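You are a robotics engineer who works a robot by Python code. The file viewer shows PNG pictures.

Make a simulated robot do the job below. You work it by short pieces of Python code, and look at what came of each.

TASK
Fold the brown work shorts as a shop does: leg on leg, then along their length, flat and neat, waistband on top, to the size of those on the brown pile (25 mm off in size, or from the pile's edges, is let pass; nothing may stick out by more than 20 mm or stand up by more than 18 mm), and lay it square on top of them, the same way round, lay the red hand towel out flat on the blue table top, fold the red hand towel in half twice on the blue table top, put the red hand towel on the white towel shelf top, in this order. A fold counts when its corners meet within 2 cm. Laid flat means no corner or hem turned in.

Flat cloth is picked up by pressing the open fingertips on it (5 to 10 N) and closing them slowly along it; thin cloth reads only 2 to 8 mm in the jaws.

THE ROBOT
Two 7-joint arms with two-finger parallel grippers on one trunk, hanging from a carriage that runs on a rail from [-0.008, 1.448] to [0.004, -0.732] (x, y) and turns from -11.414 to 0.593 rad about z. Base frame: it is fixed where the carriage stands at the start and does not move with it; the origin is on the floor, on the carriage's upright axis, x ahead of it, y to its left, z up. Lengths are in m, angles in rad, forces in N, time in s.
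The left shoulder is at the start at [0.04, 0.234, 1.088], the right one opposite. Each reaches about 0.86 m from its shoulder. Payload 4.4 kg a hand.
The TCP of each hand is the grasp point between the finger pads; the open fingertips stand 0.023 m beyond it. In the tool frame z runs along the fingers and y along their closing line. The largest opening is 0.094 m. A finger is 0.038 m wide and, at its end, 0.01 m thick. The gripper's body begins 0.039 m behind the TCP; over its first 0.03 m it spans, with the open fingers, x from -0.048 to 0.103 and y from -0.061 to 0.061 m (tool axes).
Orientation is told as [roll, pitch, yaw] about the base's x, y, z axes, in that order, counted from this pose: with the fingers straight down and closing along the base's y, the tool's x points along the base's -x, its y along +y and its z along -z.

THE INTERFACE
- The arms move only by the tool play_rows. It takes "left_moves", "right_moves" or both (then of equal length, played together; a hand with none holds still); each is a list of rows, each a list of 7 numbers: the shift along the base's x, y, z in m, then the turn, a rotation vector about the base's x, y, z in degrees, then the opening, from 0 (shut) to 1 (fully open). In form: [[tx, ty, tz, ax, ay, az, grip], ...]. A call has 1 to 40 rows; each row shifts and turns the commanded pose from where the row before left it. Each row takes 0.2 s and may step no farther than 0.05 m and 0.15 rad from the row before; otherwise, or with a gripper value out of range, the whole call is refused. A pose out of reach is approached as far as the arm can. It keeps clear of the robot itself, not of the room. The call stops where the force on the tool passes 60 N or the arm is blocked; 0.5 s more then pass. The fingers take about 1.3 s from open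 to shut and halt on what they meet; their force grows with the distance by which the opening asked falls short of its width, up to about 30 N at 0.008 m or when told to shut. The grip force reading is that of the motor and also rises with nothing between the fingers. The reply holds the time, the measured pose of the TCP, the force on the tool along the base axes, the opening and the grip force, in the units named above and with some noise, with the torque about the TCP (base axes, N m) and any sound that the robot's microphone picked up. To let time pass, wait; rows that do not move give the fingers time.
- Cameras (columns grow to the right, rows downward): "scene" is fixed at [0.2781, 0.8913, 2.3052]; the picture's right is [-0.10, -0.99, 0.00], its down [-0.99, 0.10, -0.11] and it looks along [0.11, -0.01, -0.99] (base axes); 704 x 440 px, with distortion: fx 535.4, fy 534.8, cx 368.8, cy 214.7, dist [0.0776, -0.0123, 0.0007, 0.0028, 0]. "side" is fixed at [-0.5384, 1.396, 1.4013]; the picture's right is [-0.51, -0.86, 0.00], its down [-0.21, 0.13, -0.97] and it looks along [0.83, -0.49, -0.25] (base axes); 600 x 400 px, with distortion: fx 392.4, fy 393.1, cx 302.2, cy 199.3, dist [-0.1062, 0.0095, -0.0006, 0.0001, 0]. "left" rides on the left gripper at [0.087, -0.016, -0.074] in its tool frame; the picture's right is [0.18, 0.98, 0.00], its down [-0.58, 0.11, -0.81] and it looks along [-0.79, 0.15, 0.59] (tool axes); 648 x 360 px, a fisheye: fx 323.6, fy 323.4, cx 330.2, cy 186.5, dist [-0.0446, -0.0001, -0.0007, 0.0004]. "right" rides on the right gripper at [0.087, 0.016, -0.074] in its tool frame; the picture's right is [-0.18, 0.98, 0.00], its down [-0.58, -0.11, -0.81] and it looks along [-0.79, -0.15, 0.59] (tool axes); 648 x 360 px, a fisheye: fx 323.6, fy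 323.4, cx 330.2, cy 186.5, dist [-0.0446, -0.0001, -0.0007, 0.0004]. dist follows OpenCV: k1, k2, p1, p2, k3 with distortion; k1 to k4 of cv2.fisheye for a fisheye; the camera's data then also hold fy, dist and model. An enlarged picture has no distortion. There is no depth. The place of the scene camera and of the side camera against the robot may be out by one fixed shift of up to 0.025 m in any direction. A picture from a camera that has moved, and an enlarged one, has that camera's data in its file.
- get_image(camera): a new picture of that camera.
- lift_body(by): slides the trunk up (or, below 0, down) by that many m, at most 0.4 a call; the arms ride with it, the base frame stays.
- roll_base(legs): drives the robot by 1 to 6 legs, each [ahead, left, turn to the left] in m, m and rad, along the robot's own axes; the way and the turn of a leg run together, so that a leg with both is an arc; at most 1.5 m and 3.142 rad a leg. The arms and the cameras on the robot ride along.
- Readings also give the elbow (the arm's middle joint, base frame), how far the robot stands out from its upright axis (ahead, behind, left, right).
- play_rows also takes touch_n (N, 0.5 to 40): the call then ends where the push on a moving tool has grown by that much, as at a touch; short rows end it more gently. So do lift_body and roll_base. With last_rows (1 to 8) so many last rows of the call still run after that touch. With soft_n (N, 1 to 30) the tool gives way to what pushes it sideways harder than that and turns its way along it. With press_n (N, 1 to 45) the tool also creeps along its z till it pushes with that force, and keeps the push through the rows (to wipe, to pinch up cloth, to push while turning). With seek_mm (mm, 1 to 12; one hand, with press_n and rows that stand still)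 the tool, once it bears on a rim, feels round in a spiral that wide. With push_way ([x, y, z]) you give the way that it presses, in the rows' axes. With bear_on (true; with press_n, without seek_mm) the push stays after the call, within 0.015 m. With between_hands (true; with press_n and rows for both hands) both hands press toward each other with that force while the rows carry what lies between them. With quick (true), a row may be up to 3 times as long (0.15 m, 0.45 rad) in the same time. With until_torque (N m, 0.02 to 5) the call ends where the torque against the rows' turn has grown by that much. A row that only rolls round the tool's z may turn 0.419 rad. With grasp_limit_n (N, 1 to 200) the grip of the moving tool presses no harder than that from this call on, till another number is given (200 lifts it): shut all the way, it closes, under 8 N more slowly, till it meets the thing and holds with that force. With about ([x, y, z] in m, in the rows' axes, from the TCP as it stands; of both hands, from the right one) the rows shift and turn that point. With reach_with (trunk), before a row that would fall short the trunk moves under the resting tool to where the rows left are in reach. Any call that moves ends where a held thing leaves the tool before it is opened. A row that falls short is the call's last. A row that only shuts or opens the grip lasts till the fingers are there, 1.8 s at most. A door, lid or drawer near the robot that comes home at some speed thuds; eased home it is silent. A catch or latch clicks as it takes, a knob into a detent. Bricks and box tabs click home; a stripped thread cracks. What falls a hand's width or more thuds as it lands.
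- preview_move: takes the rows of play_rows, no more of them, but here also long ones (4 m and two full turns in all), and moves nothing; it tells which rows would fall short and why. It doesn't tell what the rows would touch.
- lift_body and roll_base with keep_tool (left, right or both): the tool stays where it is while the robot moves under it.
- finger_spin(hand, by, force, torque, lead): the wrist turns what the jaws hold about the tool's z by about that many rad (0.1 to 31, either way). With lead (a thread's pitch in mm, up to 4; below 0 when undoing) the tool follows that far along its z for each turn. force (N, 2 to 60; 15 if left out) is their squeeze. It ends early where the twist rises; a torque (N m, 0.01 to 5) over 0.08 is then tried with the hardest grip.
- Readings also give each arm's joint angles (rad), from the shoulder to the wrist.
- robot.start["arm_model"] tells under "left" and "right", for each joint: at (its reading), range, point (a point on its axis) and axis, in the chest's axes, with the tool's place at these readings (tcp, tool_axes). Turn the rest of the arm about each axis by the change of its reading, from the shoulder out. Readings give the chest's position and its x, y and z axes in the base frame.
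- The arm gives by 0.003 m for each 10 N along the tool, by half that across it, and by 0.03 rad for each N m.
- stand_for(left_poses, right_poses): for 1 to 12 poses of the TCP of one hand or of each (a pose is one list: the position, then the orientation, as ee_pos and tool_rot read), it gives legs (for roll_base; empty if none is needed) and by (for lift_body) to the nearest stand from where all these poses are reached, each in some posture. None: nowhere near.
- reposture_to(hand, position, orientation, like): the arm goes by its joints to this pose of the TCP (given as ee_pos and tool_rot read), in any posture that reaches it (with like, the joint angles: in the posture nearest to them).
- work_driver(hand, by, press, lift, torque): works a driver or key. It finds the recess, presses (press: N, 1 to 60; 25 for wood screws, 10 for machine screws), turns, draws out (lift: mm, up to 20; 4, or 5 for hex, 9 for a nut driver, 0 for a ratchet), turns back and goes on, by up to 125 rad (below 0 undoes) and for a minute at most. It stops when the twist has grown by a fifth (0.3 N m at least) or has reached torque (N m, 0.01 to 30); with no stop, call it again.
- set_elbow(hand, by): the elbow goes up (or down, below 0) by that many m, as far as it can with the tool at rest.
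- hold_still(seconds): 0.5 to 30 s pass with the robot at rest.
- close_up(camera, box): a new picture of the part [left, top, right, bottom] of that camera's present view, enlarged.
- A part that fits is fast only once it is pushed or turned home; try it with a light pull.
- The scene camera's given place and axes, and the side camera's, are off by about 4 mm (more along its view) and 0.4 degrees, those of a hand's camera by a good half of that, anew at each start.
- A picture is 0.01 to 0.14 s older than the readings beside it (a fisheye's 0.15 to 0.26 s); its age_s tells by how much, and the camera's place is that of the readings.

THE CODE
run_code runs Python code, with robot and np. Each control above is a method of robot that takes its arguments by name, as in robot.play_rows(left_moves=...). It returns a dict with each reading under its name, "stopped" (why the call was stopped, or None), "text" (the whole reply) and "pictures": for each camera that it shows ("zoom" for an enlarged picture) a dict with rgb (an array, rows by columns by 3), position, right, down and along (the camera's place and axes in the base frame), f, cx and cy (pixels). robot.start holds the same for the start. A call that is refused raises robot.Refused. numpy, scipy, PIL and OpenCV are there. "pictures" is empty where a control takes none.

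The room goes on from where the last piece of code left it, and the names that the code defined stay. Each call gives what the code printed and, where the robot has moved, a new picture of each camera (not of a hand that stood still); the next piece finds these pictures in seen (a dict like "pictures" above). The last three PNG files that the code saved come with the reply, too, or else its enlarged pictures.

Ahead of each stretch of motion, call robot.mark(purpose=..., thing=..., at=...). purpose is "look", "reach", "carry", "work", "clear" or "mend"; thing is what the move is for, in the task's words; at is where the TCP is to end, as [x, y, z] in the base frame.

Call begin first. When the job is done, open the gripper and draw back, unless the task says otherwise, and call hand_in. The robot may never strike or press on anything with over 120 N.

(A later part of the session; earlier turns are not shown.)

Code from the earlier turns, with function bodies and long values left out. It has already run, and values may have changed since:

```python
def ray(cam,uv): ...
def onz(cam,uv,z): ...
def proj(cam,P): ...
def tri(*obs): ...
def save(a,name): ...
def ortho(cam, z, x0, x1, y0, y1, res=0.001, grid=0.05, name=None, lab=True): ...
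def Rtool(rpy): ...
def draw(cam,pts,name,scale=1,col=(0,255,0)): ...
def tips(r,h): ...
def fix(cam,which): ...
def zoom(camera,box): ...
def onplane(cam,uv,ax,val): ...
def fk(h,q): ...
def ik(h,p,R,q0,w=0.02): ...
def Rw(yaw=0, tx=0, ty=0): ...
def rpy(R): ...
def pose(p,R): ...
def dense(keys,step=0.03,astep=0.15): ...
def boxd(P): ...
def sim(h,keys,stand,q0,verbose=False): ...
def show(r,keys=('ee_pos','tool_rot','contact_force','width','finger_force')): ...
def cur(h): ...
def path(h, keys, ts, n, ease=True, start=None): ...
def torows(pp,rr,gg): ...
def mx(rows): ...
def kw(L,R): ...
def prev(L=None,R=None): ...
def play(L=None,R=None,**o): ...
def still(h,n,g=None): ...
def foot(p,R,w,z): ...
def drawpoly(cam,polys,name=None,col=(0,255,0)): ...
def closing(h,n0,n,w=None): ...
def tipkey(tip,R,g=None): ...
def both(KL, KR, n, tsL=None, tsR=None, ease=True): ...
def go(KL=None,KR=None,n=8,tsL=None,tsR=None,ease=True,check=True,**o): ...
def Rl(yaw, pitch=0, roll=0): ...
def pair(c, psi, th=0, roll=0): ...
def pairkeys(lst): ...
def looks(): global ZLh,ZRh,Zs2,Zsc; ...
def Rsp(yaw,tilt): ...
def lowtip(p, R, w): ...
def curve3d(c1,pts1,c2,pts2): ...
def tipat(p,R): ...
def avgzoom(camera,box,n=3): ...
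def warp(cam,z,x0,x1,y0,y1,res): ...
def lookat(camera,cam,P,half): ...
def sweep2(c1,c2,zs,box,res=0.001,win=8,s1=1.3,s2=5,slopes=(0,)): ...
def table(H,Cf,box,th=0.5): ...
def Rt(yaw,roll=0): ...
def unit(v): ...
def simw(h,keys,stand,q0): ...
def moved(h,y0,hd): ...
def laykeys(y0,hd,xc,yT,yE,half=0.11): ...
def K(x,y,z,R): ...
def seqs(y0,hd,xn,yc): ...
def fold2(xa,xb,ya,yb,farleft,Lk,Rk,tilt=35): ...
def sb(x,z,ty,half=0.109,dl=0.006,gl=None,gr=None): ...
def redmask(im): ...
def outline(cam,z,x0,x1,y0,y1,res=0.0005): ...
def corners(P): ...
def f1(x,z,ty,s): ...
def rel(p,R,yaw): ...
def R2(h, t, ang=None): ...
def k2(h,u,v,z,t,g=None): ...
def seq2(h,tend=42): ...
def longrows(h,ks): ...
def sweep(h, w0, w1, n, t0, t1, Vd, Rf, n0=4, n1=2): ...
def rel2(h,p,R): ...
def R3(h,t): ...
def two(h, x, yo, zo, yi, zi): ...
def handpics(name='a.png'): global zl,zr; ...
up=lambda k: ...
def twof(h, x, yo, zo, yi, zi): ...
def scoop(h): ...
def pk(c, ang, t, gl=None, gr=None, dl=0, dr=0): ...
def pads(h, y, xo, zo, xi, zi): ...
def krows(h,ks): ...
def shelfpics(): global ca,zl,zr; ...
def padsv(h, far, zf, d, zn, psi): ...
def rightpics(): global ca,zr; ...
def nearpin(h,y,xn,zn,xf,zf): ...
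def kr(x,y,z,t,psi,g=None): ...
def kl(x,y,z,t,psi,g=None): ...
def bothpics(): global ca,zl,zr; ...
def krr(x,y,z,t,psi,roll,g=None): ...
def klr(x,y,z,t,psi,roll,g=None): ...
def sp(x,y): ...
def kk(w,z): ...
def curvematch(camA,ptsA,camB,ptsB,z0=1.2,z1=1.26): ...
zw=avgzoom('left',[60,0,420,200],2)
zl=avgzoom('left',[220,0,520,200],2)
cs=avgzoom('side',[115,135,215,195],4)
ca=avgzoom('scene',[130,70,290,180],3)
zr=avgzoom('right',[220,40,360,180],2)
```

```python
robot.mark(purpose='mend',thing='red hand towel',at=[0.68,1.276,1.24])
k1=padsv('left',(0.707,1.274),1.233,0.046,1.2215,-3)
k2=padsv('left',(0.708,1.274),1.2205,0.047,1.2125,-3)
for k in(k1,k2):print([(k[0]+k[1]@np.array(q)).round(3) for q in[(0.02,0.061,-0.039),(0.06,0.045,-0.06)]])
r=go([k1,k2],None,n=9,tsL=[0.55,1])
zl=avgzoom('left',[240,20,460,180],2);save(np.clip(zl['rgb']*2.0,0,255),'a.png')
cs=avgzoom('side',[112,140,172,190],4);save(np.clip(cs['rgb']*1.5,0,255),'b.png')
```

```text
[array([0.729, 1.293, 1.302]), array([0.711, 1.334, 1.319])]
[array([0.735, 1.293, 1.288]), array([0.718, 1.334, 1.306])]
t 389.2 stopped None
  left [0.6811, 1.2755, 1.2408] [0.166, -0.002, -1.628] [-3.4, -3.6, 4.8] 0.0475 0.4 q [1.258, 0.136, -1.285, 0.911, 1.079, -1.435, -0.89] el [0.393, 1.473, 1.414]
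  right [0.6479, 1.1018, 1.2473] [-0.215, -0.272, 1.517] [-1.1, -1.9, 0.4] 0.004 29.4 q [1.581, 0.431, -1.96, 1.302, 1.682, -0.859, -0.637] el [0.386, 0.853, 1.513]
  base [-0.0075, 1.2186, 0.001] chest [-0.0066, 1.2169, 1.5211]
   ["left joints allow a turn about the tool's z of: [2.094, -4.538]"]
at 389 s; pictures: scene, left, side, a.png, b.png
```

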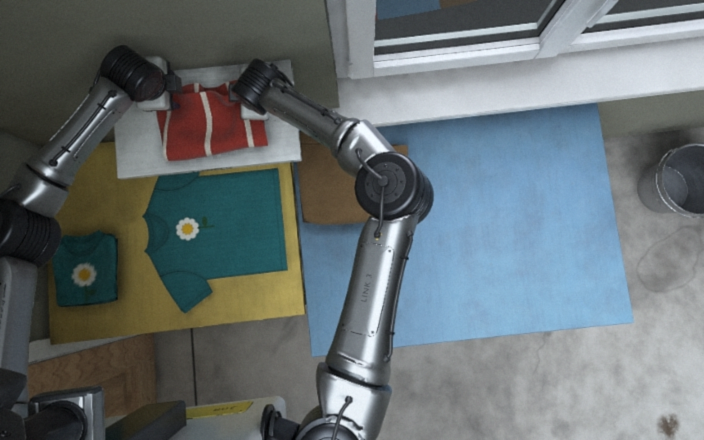

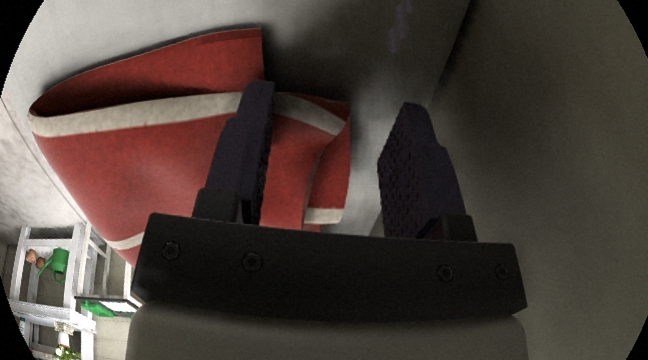

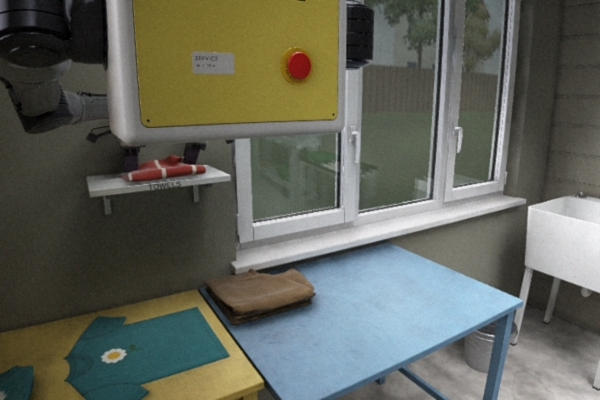

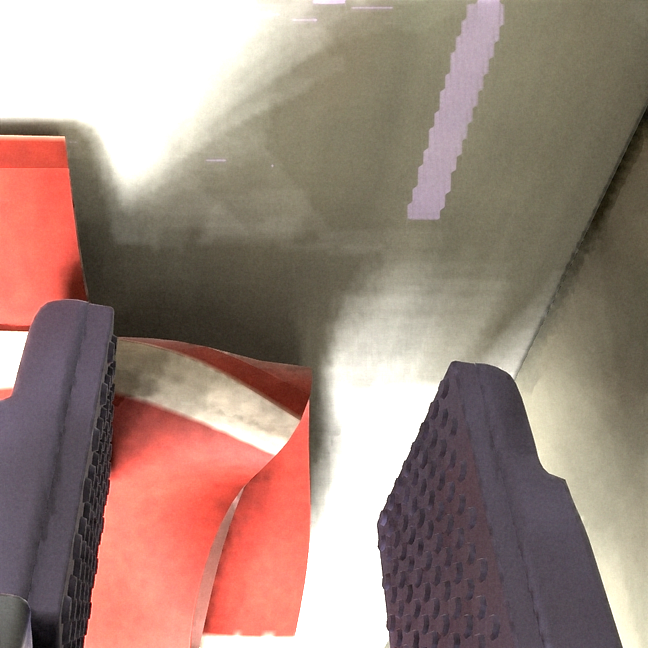

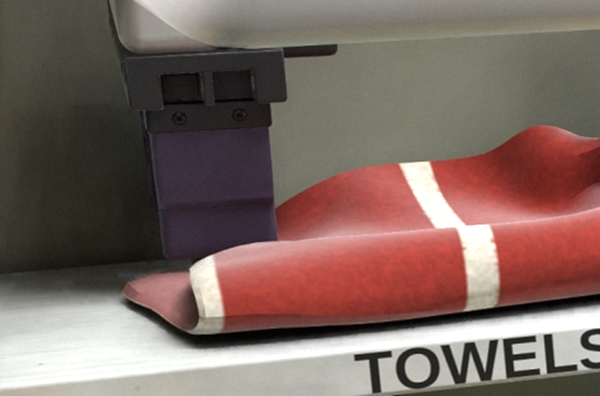

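```python
for z in(1.202,1.207,1.212,1.217,1.222):print(z,'corner',onz(zl,(312,370),z).round(4),'L3 hem',onz(zl,(308,500),z).round(4),onz(zl,(297,634),z).round(4),'L4 hem',onz(zl,(245,487),z).round(4))
p,R,g=cur('left');tip=p+R[:,2]*0.023
print(tip+R[:,1]*0.02375,tip-R[:,1]*0.02375,zl['position'])
cb=avgzoom('scene',[150,70,240,126],4);save(np.clip(cb['rgb']*1.6,0,255),'c.png')
```

```text
1.202 corner [0.6986 1.2694 1.202 ] L3 hem [0.7045 1.2334 1.202 ] [0.7117 1.1768 1.202 ] L4 hem [0.6899 1.2384 1.202 ]
1.207 corner [0.6968 1.2737 1.207 ] L3 hem [0.7024 1.2393 1.207 ] [0.7093 1.1852 1.207 ] L4 hem [0.6885 1.2441 1.207 ]
1.212 corner [0.695  1.2779 1.212 ] L3 hem [0.7003 1.2452 1.212 ] [0.7069 1.1936 1.212 ] L4 hem [0.6871 1.2497 1.212 ]
1.217 corner [0.6932 1.2822 1.217 ] L3 hem [0.6982 1.251  1.217 ] [0.7045 1.202  1.217 ] L4 hem [0.6856 1.2553 1.217 ]
1.222 corner [0.6914 1.2864 1.222 ] L3 hem [0.6962 1.2569 1.222 ] [0.7021 1.2104 1.222 ] L4 hem [0.6842 1.261  1.222 ]
[0.7083 1.2739 1.222 ] [0.6615 1.2766 1.2142] [0.6584 1.3635 1.3129]
at 389 s; pictures: c.png
```

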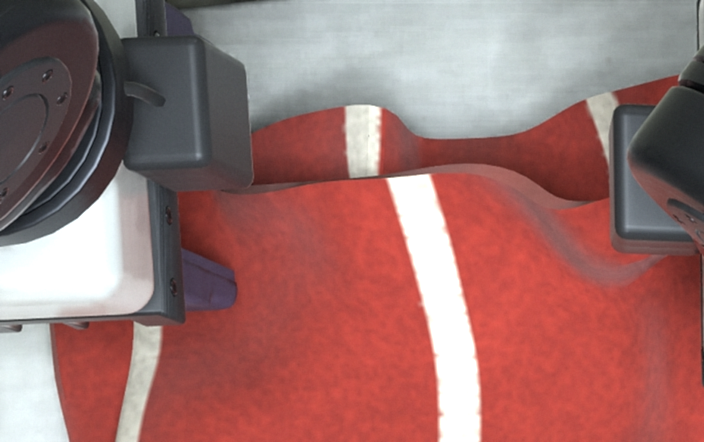

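```python
robot.mark(purpose='mend',thing='red hand towel',at=[0.672,1.276,1.235])
ks=[padsv('left',(xf,1.2755),zf,xf-0.661,1.2112,ps) for xf,zf,ps in[(0.7045,1.2175,-1.5),(0.701,1.2148,0),(0.6975,1.213,0),(0.694,1.2115,0),(0.6905,1.2105,0),(0.687,1.2102,0),(0.6835,1.2102,0)]]
for k in ks:print((k[0]+k[1]@np.array((0.0,0.061,-0.039))).round(4),end=' ')
L=krows('left',ks);L.append([0]*6+[L[-1][6]])
r=play(L,None)
zl=avgzoom('left',[240,20,460,180],2);save(np.clip(zl['rgb']*2.0,0,255),'a.png')
```

```text
[0.7342 1.2747 1.2845] [0.7362 1.2755 1.2802] [0.7371 1.2755 1.277 ] [0.7379 1.2755 1.2739] [0.7382 1.2755 1.2714] [0.7373 1.2755 1.2703] [0.7359 1.2755 1.2699] t 390.9 stopped None
  left [0.674, 1.2758, 1.2343] [-0.042, 0.0, -1.574] [1.7, -1.1, 5.0] 0.022 0.5 q [1.281, 0.031, -1.25, 0.663, 1.175, -1.562, -0.981] el [0.395, 1.434, 1.423]
  right [0.648, 1.1019, 1.2474] [-0.213, -0.272, 1.517] [-1.0, -1.9, 0.4] 0.004 30.6 q [1.581, 0.431, -1.96, 1.302, 1.684, -0.859, -0.637] el [0.386, 0.853, 1.513]
  base [-0.0075, 1.2186, 0.001] chest [-0.0065, 1.2169, 1.521]
   ["left joints allow a turn about the tool's z of: [1.92, -4.014]"]
at 391 s; pictures: scene, left, side, a.png
```

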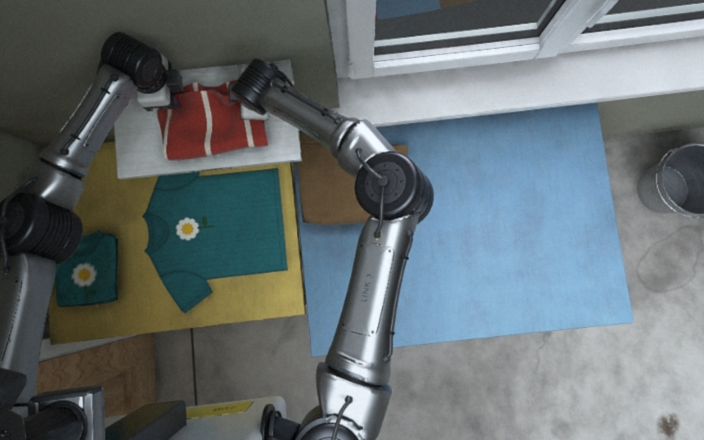

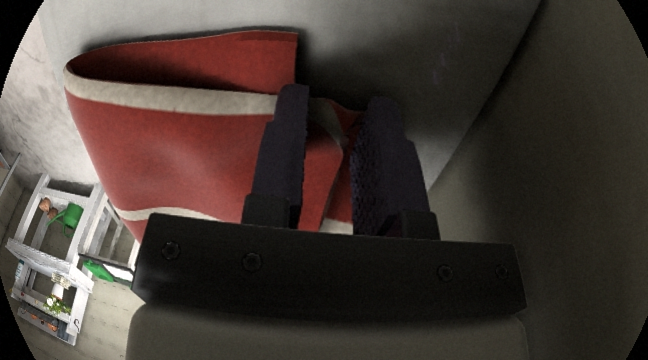

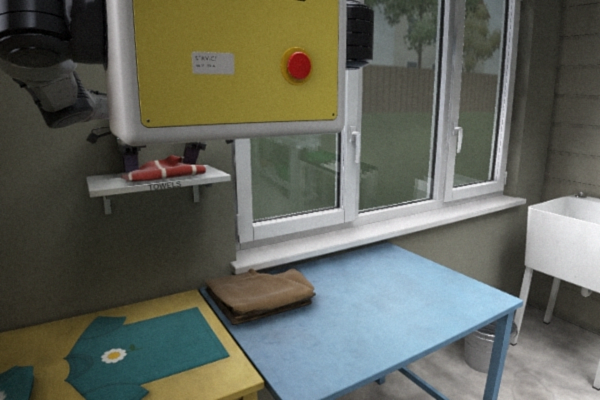

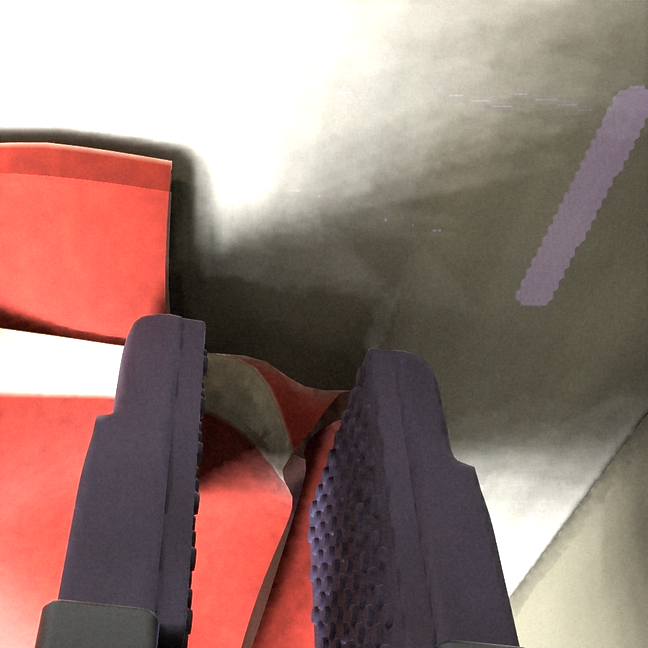

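```python
ks=[padsv('left',(xf,1.2755),zf,xf-0.661,zn,0) for xf,zf,zn in[(0.680,1.2104,1.2112),(0.6765,1.2106,1.2112),(0.673,1.211,1.2112),(0.6695,1.2114,1.2114)]]
kk=ks[-1];ks+= [(kk[0]+[-0.0006,0,0.0003],kk[1],0.0),(kk[0]+[-0.0006,0,0.0003],kk[1],0.0)]
r=play(krows('left',ks),None)
zl=avgzoom('left',[240,20,460,180],2);save(np.clip(zl['rgb']*2.0,0,255),'a.png')
zr=avgzoom('right',[220,40,360,180],2);save(np.clip(zr['rgb']*1.4,0,255),'b.png')
ca=avgzoom('scene',[130,70,290,180],3);ortho(ca,1.208,0.50,0.74,1.06,1.36,res=0.0004,grid=0.01,name='c.png')
```

```text
t 393.2 stopped None
  left [0.6639, 1.2747, 1.2344] [-0.004, 0.0, -1.569] [-1.6, -2.1, 5.6] 0.0032 29.8 q [1.269, 0.098, -1.293, 0.82, 1.189, -1.543, -0.883] el [0.394, 1.458, 1.418]
  right [0.648, 1.1017, 1.2474] [-0.215, -0.272, 1.517] [-0.5, -1.5, 0.8] 0.004 29.8 q [1.581, 0.431, -1.96, 1.302, 1.682, -0.859, -0.637] el [0.386, 0.853, 1.513]
  base [-0.0075, 1.2186, 0.001] chest [-0.0065, 1.2168, 1.5214]
   ["left joints allow a turn about the tool's z of: [2.094, -4.014]"]
at 393 s; pictures: scene, left, side, a.png, b.png, c.png
```

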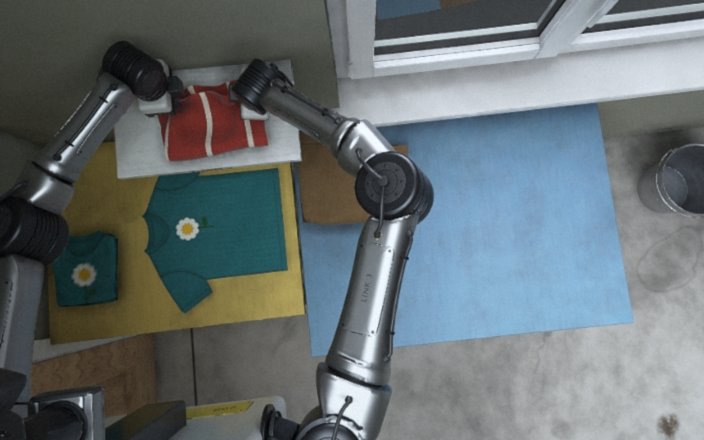

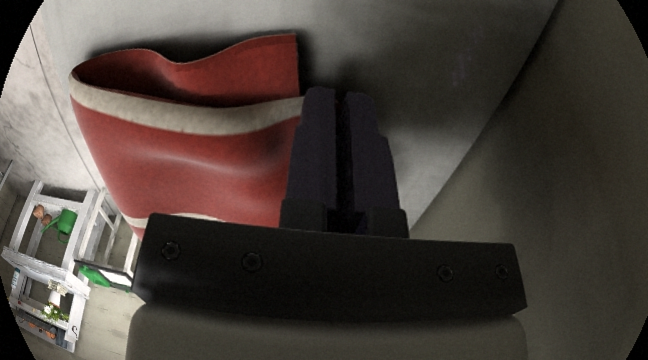

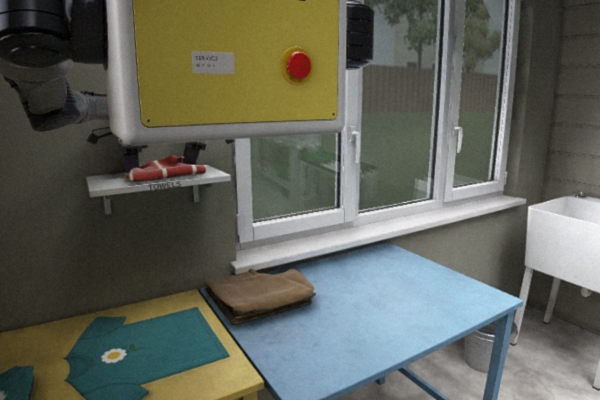

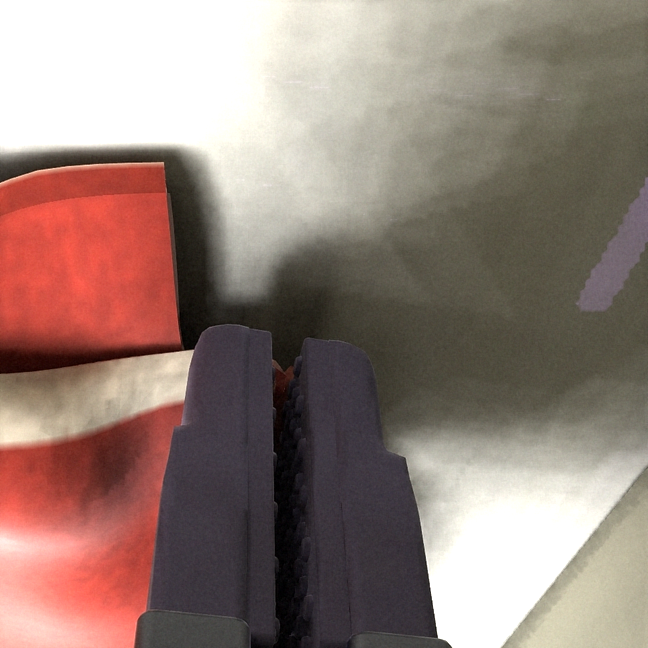

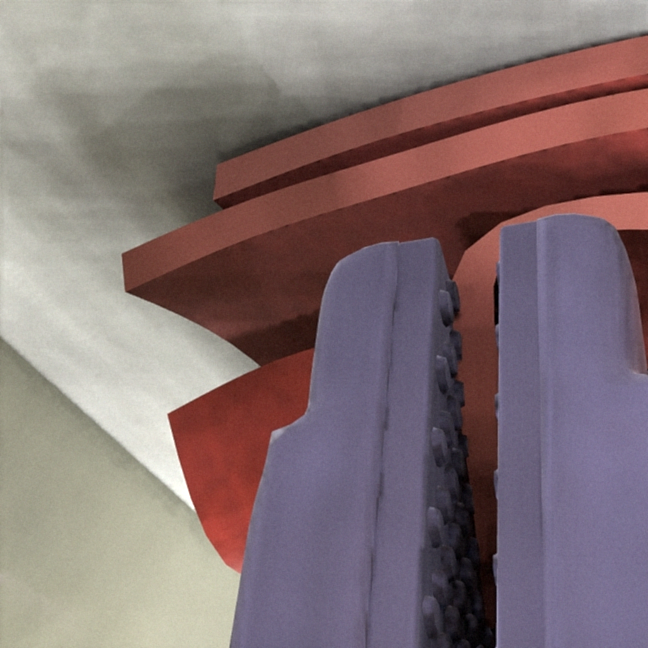

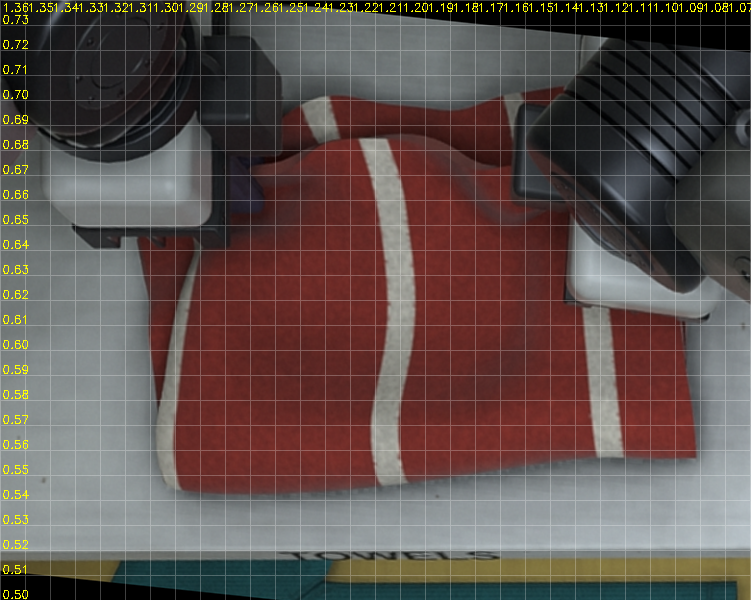

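```python
z1=avgzoom('left',[295,70,385,220],3);save(np.clip(z1['rgb']*3.5,0,255),'a.png')
z2=avgzoom('left',[50,0,350,200],2);save(np.clip(z2['rgb']*1.5,0,255),'b.png')
cb=avgzoom('scene',[160,75,220,113],5);save(np.clip(cb['rgb']*2.0,0,255),'c.png')
print([onz(zl,(164,162),z).round(4) for z in(1.205,1.21)])
```

```text
[array([0.6452, 1.308 , 1.205 ]), array([0.6454, 1.3105, 1.21  ])]
at 393 s; pictures: a.png, b.png, c.png
```

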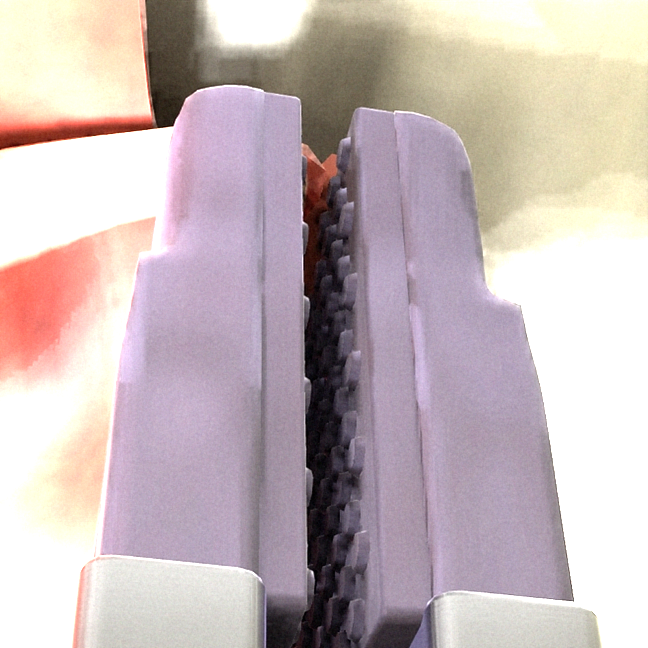

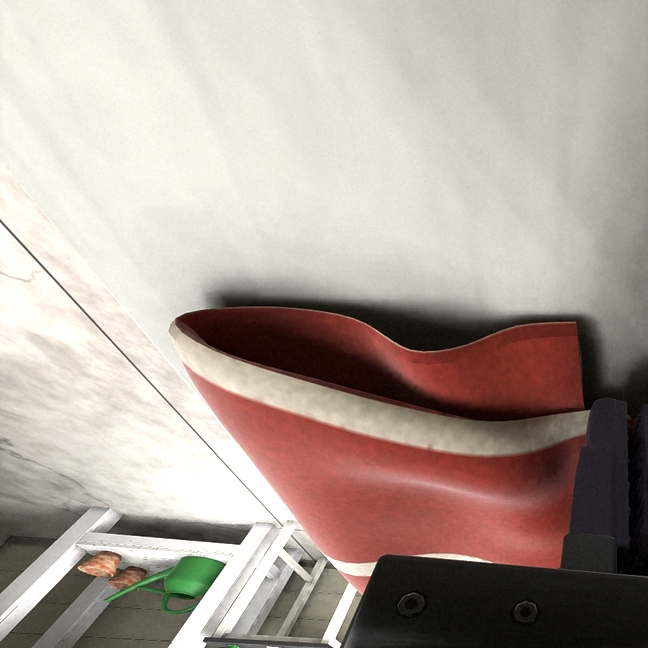

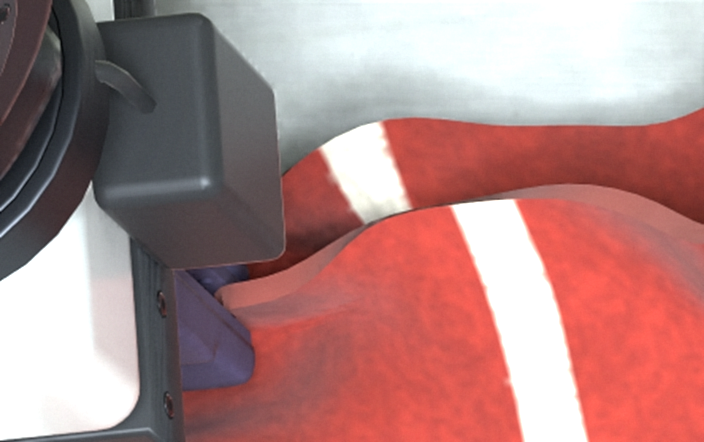

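```python
robot.mark(purpose='mend',thing='red hand towel',at=[0.654,1.296,1.262])
r=go([klr(0.662,1.277,1.232,3,0,0),klr(0.655,1.294,1.24,6,0,-5)],[krr(0.655,1.113,1.227,13,-3,14),krr(0.660,1.130,1.225,12,-2,8)],n=10,tsL=[0.45,1],tsR=[0.45,1])
zl=avgzoom('left',[100,0,460,200],2);save(np.clip(zl['rgb']*1.6,0,255),'a.png')
zr=avgzoom('right',[220,20,380,180],2);save(np.clip(zr['rgb']*1.4,0,255),'b.png')
ca=avgzoom('scene',[130,70,290,180],3);ortho(ca,1.208,0.50,0.74,1.06,1.36,res=0.0004,grid=0.01,name='c.png')
```

```text
t 395.5 stopped None
  left [0.652, 1.2966, 1.2612] [0.101, -0.082, -1.567] [0.1, -4.3, 0.4] 0.0031 29.8 q [1.244, 0.264, -1.246, 1.121, 1.169, -1.506, -0.773] el [0.386, 1.521, 1.412]
  right [0.6551, 1.1267, 1.2464] [-0.204, -0.147, 1.533] [-0.7, -2.2, 1.1] 0.004 30.0 q [1.593, 0.316, -1.986, 1.21, 1.66, -0.958, -0.62] el [0.399, 0.894, 1.517]
  base [-0.0075, 1.2186, 0.001] chest [-0.0068, 1.217, 1.5214]
   ["left joints allow a turn about the tool's z of: [2.269, -4.538]", "right joints allow a turn about the tool's z of: [3.665, -2.269]"]
at 396 s; pictures: scene, right, left, side, a.png, b.png, c.png
```

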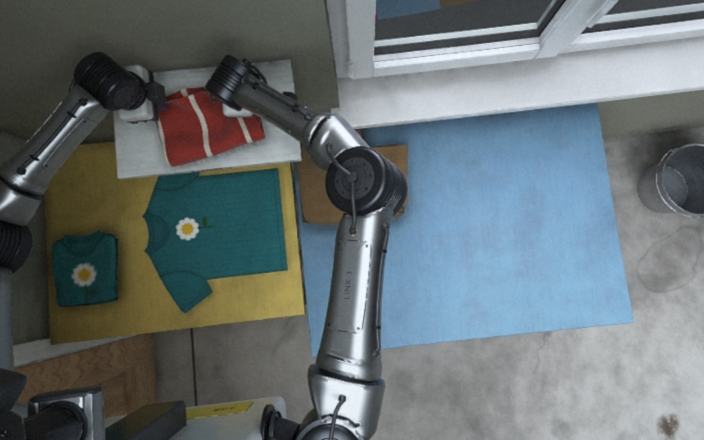

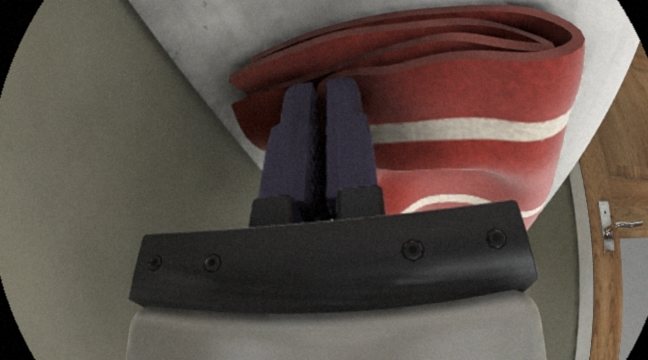

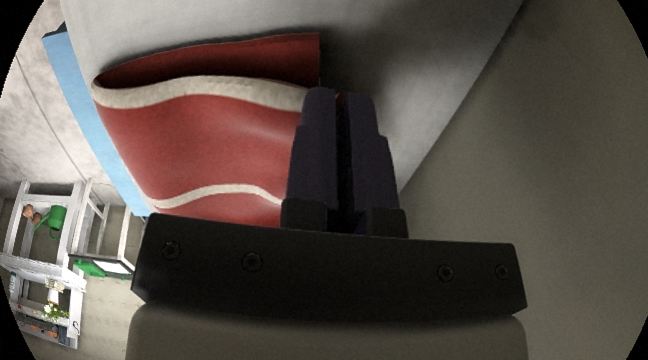

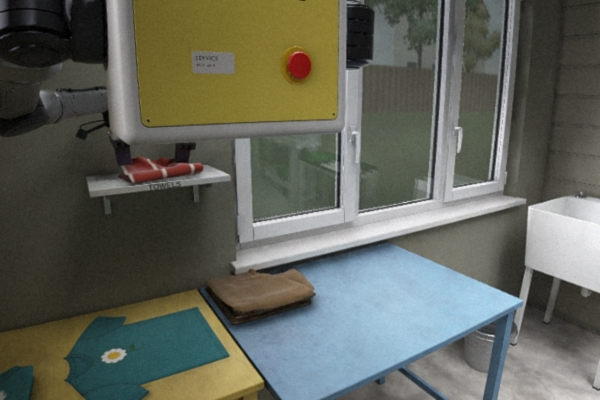

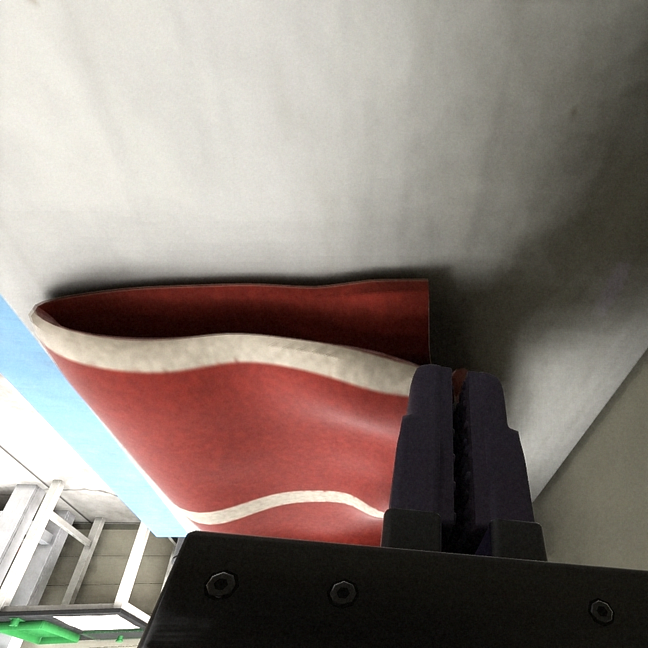

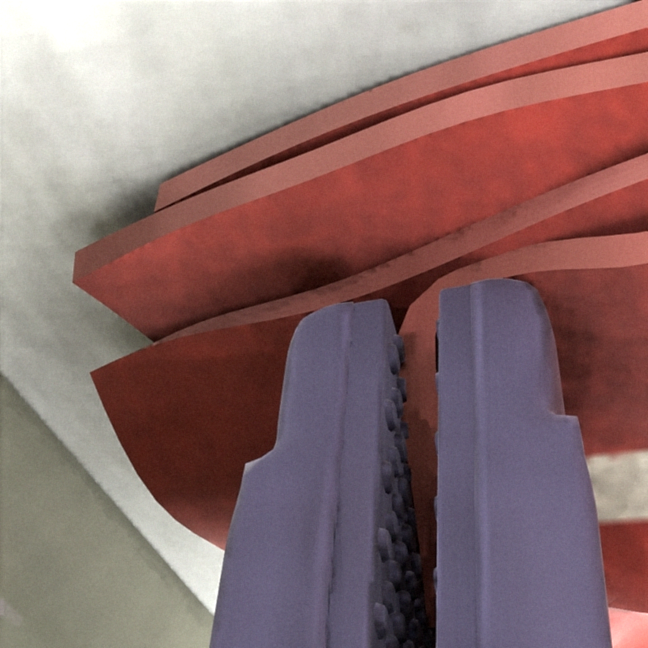

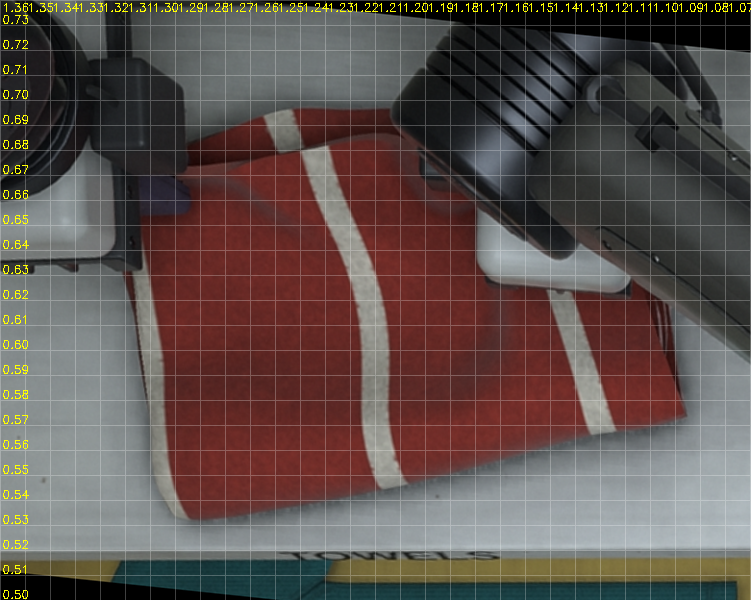

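```python
print(zr['position'])
for nm,uv,zs in [('L1 top',(155,210),(1.2015,1.204,1.207)),('L1 bottom',(161,183),(1.1975,1.2,1.203)),('L2 top',(73,283),(1.207,1.211,1.215)),('L2 bot',(76,252),(1.203,1.207,1.211)),('L3 top',(91,373),(1.214,1.218,1.222,1.226)),('L3 edge',(345,290),(1.212,1.216,1.22)),('L4 edge',(470,280),(1.222,1.226))]:
    print(nm,[onz(zr,uv,z).round(4).tolist() for z in zs])
print('lower-left',[onz(zl,(429,280),z).round(4) for z in(1.205,1.21)])
zq=avgzoom('left',[300,60,440,200],2);save(np.clip(zq['rgb']*2.5,0,255),'a.png')
cs=avgzoom('side',[112,135,212,195],4);save(np.clip(cs['rgb']*1.4,0,255),'b.png')
cb=avgzoom('scene',[150,60,290,148],4);save(np.clip(cb['rgb']*1.4,0,255),'c.png')
```

```text
[0.6199 1.0318 1.3017]
L1 top [[0.6958, 1.1113, 1.2015], [0.6939, 1.1093, 1.204], [0.6916, 1.1069, 1.207]]
L1 bottom [[0.6959, 1.1107, 1.1975], [0.6941, 1.1088, 1.2], [0.6919, 1.1066, 1.203]]
L2 top [[0.7086, 1.1164, 1.207], [0.7048, 1.1129, 1.211], [0.7011, 1.1093, 1.215]]
L2 bot [[0.7088, 1.1151, 1.203], [0.7052, 1.1118, 1.207], [0.7016, 1.1084, 1.211]]
L3 top [[0.7087, 1.125, 1.214], [0.7046, 1.1208, 1.218], [0.7006, 1.1165, 1.222], [0.6965, 1.1123, 1.226]]
L3 edge [[0.6703, 1.1159, 1.212], [0.668, 1.1122, 1.216], [0.6658, 1.1084, 1.22]]
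L4 edge [[0.6515, 1.1064, 1.222], [0.6499, 1.1027, 1.226]]
lower-left [array([0.6483, 1.3152, 1.205 ]), array([0.6475, 1.3182, 1.21  ])]
at 396 s; pictures: a.png, b.png, c.png
```

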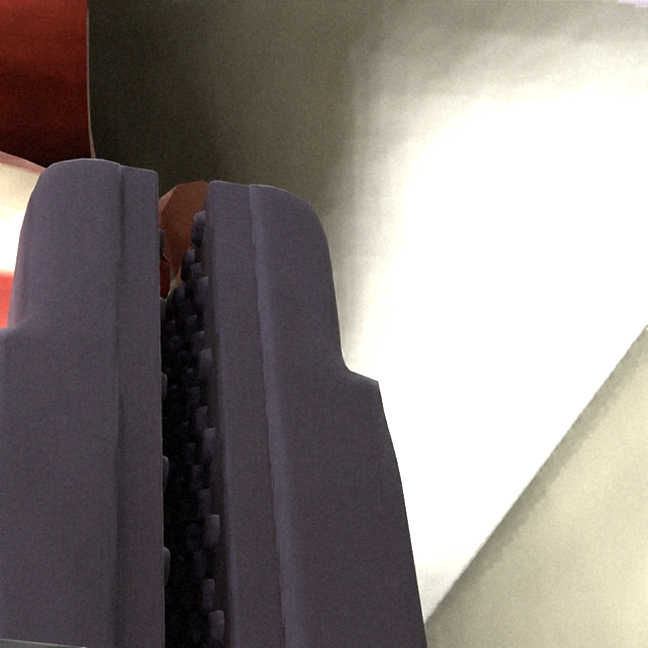

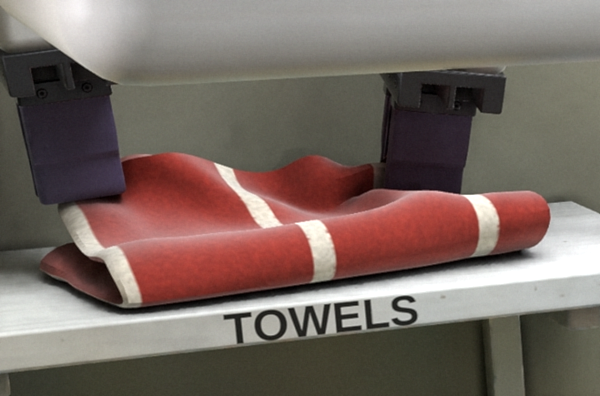

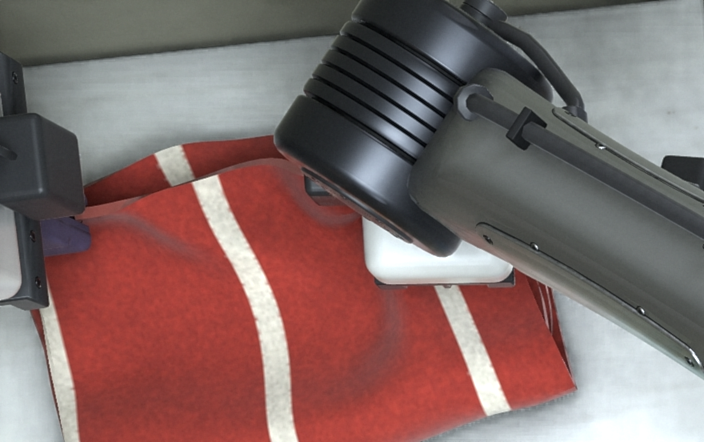

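```python
robot.mark(purpose='mend',thing='red hand towel',at=[0.636,1.305,1.262])
r=go([klr(0.654,1.294,1.245,6,3,-5),klr(0.642,1.299,1.254,6,12,-5),klr(0.634,1.304,1.238,6,18,-4)],
     [krr(0.661,1.131,1.2135,7,2,3),krr(0.661,1.131,1.2125,7,2,3),krr(0.661,1.131,1.2125,7,2,3)],n=14,tsL=[0.35,0.7,1],tsR=[0.35,0.5,1])
def pics3():
    global zl,zr,ca
    zl=avgzoom('left',[100,0,460,200],2);save(np.clip(zl['rgb']*1.6,0,255),'a.png')
    zr=avgzoom('right',[220,20,380,180],2);save(np.clip(zr['rgb']*1.4,0,255),'b.png')
    ca=avgzoom('scene',[130,70,290,180],3);ortho(ca,1.208,0.50,0.74,1.06,1.36,res=0.0004,grid=0.01,name='c.png')
pics3()
```

```text
t 398.8 stopped None
  left [0.6319, 1.3049, 1.2601] [0.091, -0.068, -1.257] [0.0, 0.3, 2.7] 0.0029 29.8 q [1.21, 0.307, -1.225, 1.241, 1.114, -1.569, -0.403] el [0.379, 1.537, 1.402]
  right [0.6584, 1.13, 1.2379] [-0.126, -0.051, 1.609] [-1.3, -0.5, 5.1] 0.004 31.0 q [1.567, 0.243, -1.981, 1.084, 1.712, -1.084, -0.777] el [0.404, 0.921, 1.508]
  base [-0.0075, 1.2186, 0.001] chest [-0.0066, 1.2169, 1.5214]
   ["left joints allow a turn about the tool's z of: [2.618, -4.189]", "right joints allow a turn about the tool's z of: [3.84, -2.094]"]
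at 399 s; pictures: scene, right, left, side, a.png, b.png, c.png
```

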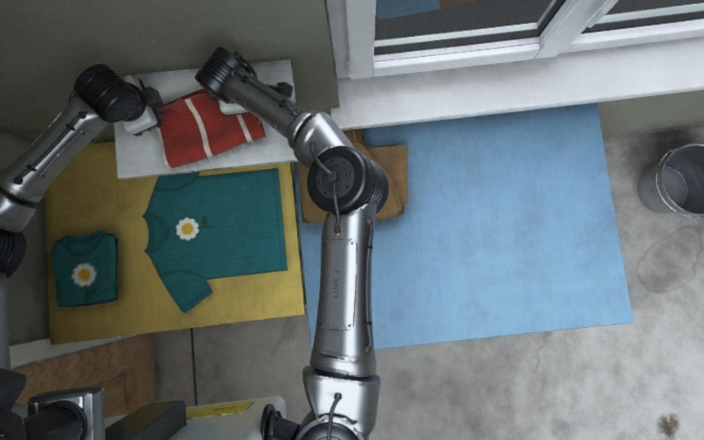

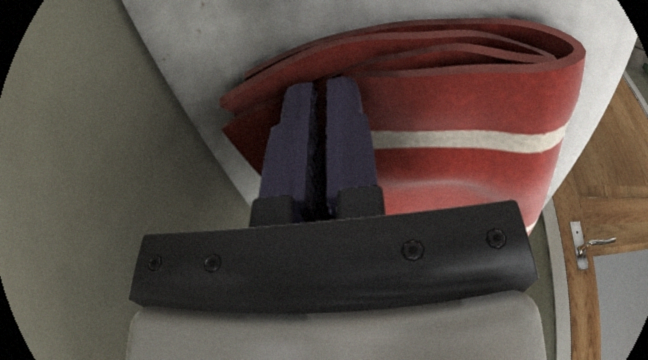

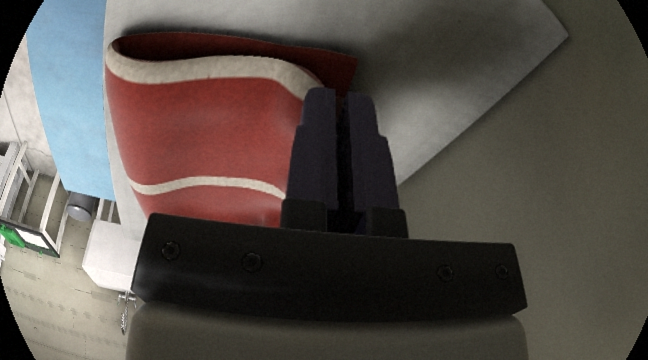

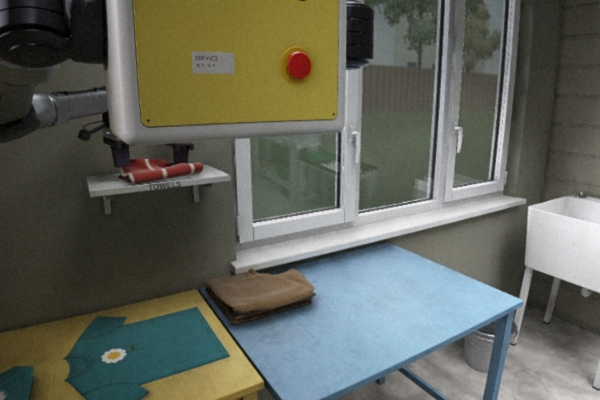

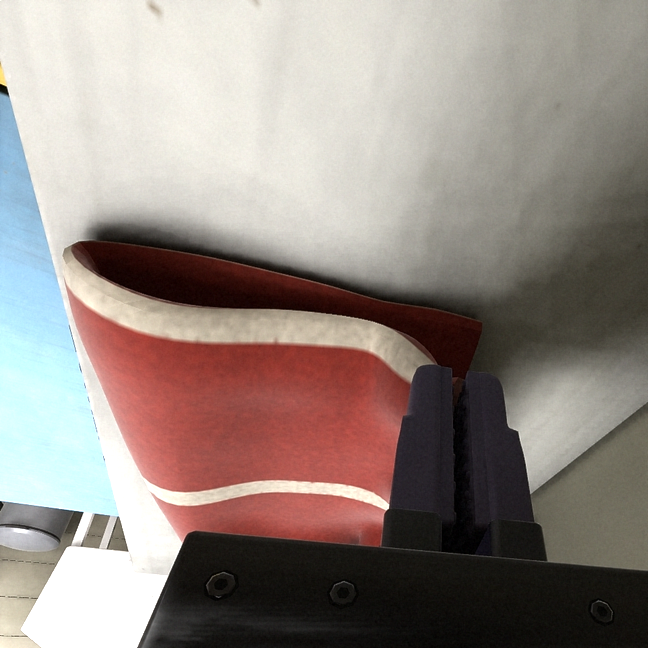

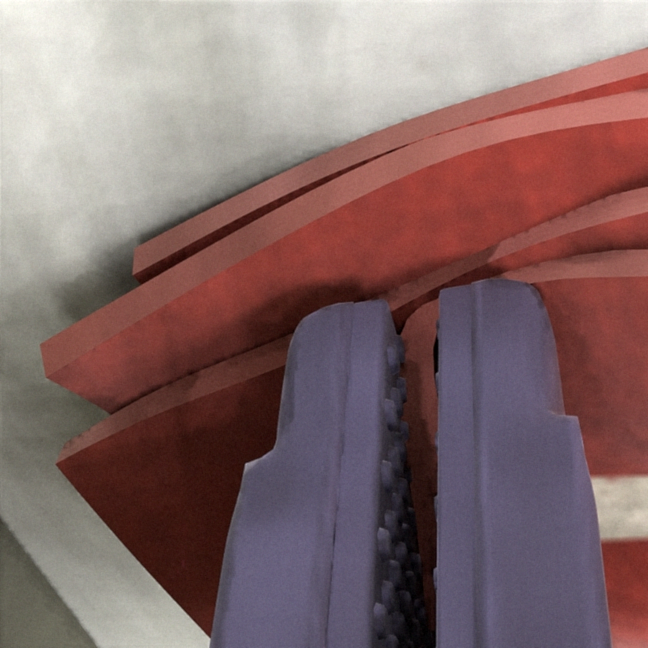

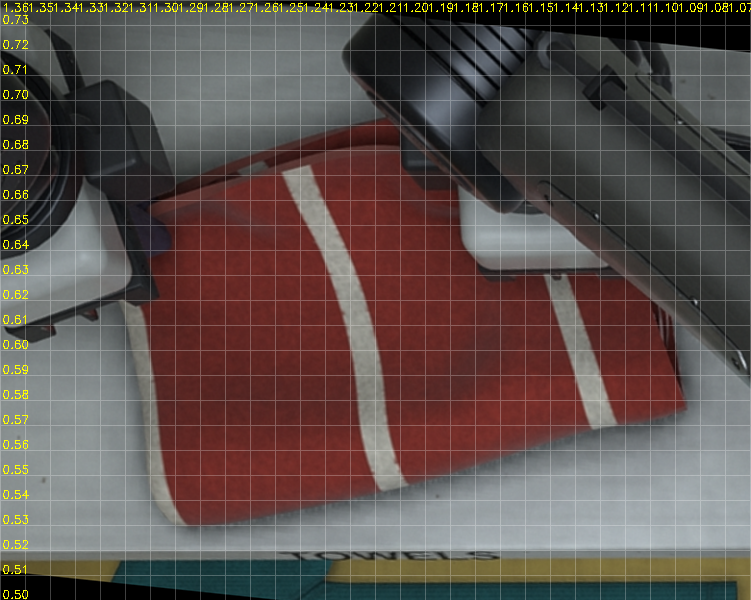

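```python
print('lower-left',[onz(zl,(482,322),z).round(4) for z in(1.205,1.21)])
print('upper crease',[onz(zl,(435,360),z).round(4) for z in(1.23,1.235)],[onz(zl,(380,325),z).round(4) for z in(1.23,1.235,1.24)])
print('fold left',onz(zl,(66,250),1.208).round(4))
for nm,uv,zs in [('L1 top',(133,275),(1.2015,1.204,1.207)),('L2 top',(46,377),(1.207,1.211,1.215)),('L3 top',(56,463),(1.214,1.218,1.222,1.226)),('L2 hem cross',(110,415),(1.207,1.21)),('L3 edge at finger',(290,352),(1.212,1.214))]:
    print(nm,[onz(zr,uv,z).round(4).tolist() for z in zs])
zq=avgzoom('left',[290,40,400,150],2);save(np.clip(zq['rgb']*2.8,0,255),'a.png')
cs=avgzoom('side',[112,135,212,195],4);save(np.clip(cs['rgb']*1.4,0,255),'b.png')
```

```text
lower-left [array([0.6448, 1.3173, 1.205 ]), array([0.6423, 1.32  , 1.21  ])]
upper crease [array([0.6264, 1.3138, 1.23  ]), array([0.6241, 1.3174, 1.235 ])] [array([0.6072, 1.3179, 1.23  ]), array([0.606 , 1.3213, 1.235 ]), array([0.6047, 1.3247, 1.24  ])]
fold left [0.5293 1.2881 1.208 ]
L1 top [[0.6975, 1.1157, 1.2015], [0.696, 1.1139, 1.204], [0.6942, 1.1116, 1.207]]
L2 top [[0.7118, 1.1257, 1.207], [0.7087, 1.1221, 1.211], [0.7056, 1.1186, 1.215]]
L3 top [[0.712, 1.1336, 1.214], [0.7087, 1.1294, 1.218], [0.7053, 1.1252, 1.222], [0.702, 1.1211, 1.226]]
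L2 hem cross [[0.7062, 1.1324, 1.207], [0.704, 1.1295, 1.21]]
L3 edge at finger [[0.6771, 1.1191, 1.212], [0.6762, 1.1174, 1.214]]
at 399 s; pictures: a.png, b.png
```

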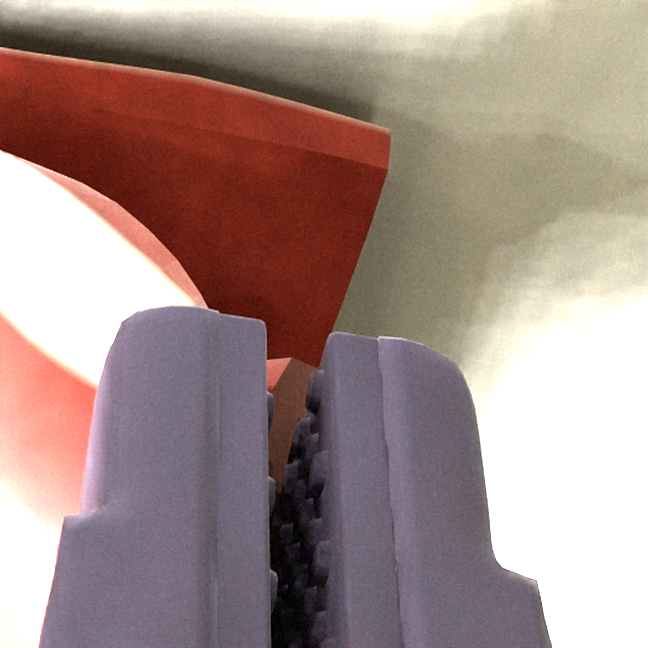

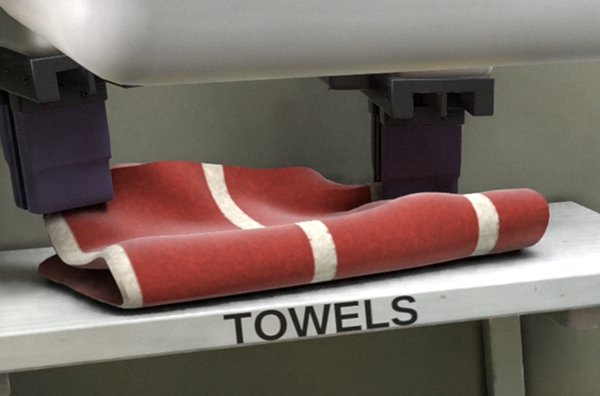

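```python
robot.mark(purpose='mend',thing='red hand towel',at=[0.641,1.302,1.235])
r=go([klr(0.637,1.302,1.224,5,17,-2),klr(0.641,1.302,1.2115,4,16,0)],None,n=8,tsL=[0.55,1])
pics3()
```

```text
t 400.7 stopped None
  left [0.64, 1.3009, 1.2381] [0.07, -0.005, -1.288] [-3.8, -0.3, 9.1] 0.0031 30.3 q [1.21, 0.246, -1.257, 1.121, 1.101, -1.573, -0.48] el [0.383, 1.514, 1.4]
  right [0.6585, 1.13, 1.238] [-0.126, -0.051, 1.609] [-2.2, -0.5, 5.1] 0.004 30.3 q [1.567, 0.243, -1.981, 1.084, 1.712, -1.084, -0.777] el [0.404, 0.921, 1.508]
  base [-0.0075, 1.2186, 0.001] chest [-0.0064, 1.2169, 1.5215]
   ["left joints allow a turn about the tool's z of: [2.443, -4.189]"]
at 401 s; pictures: scene, left, side, a.png, b.png, c.png
```

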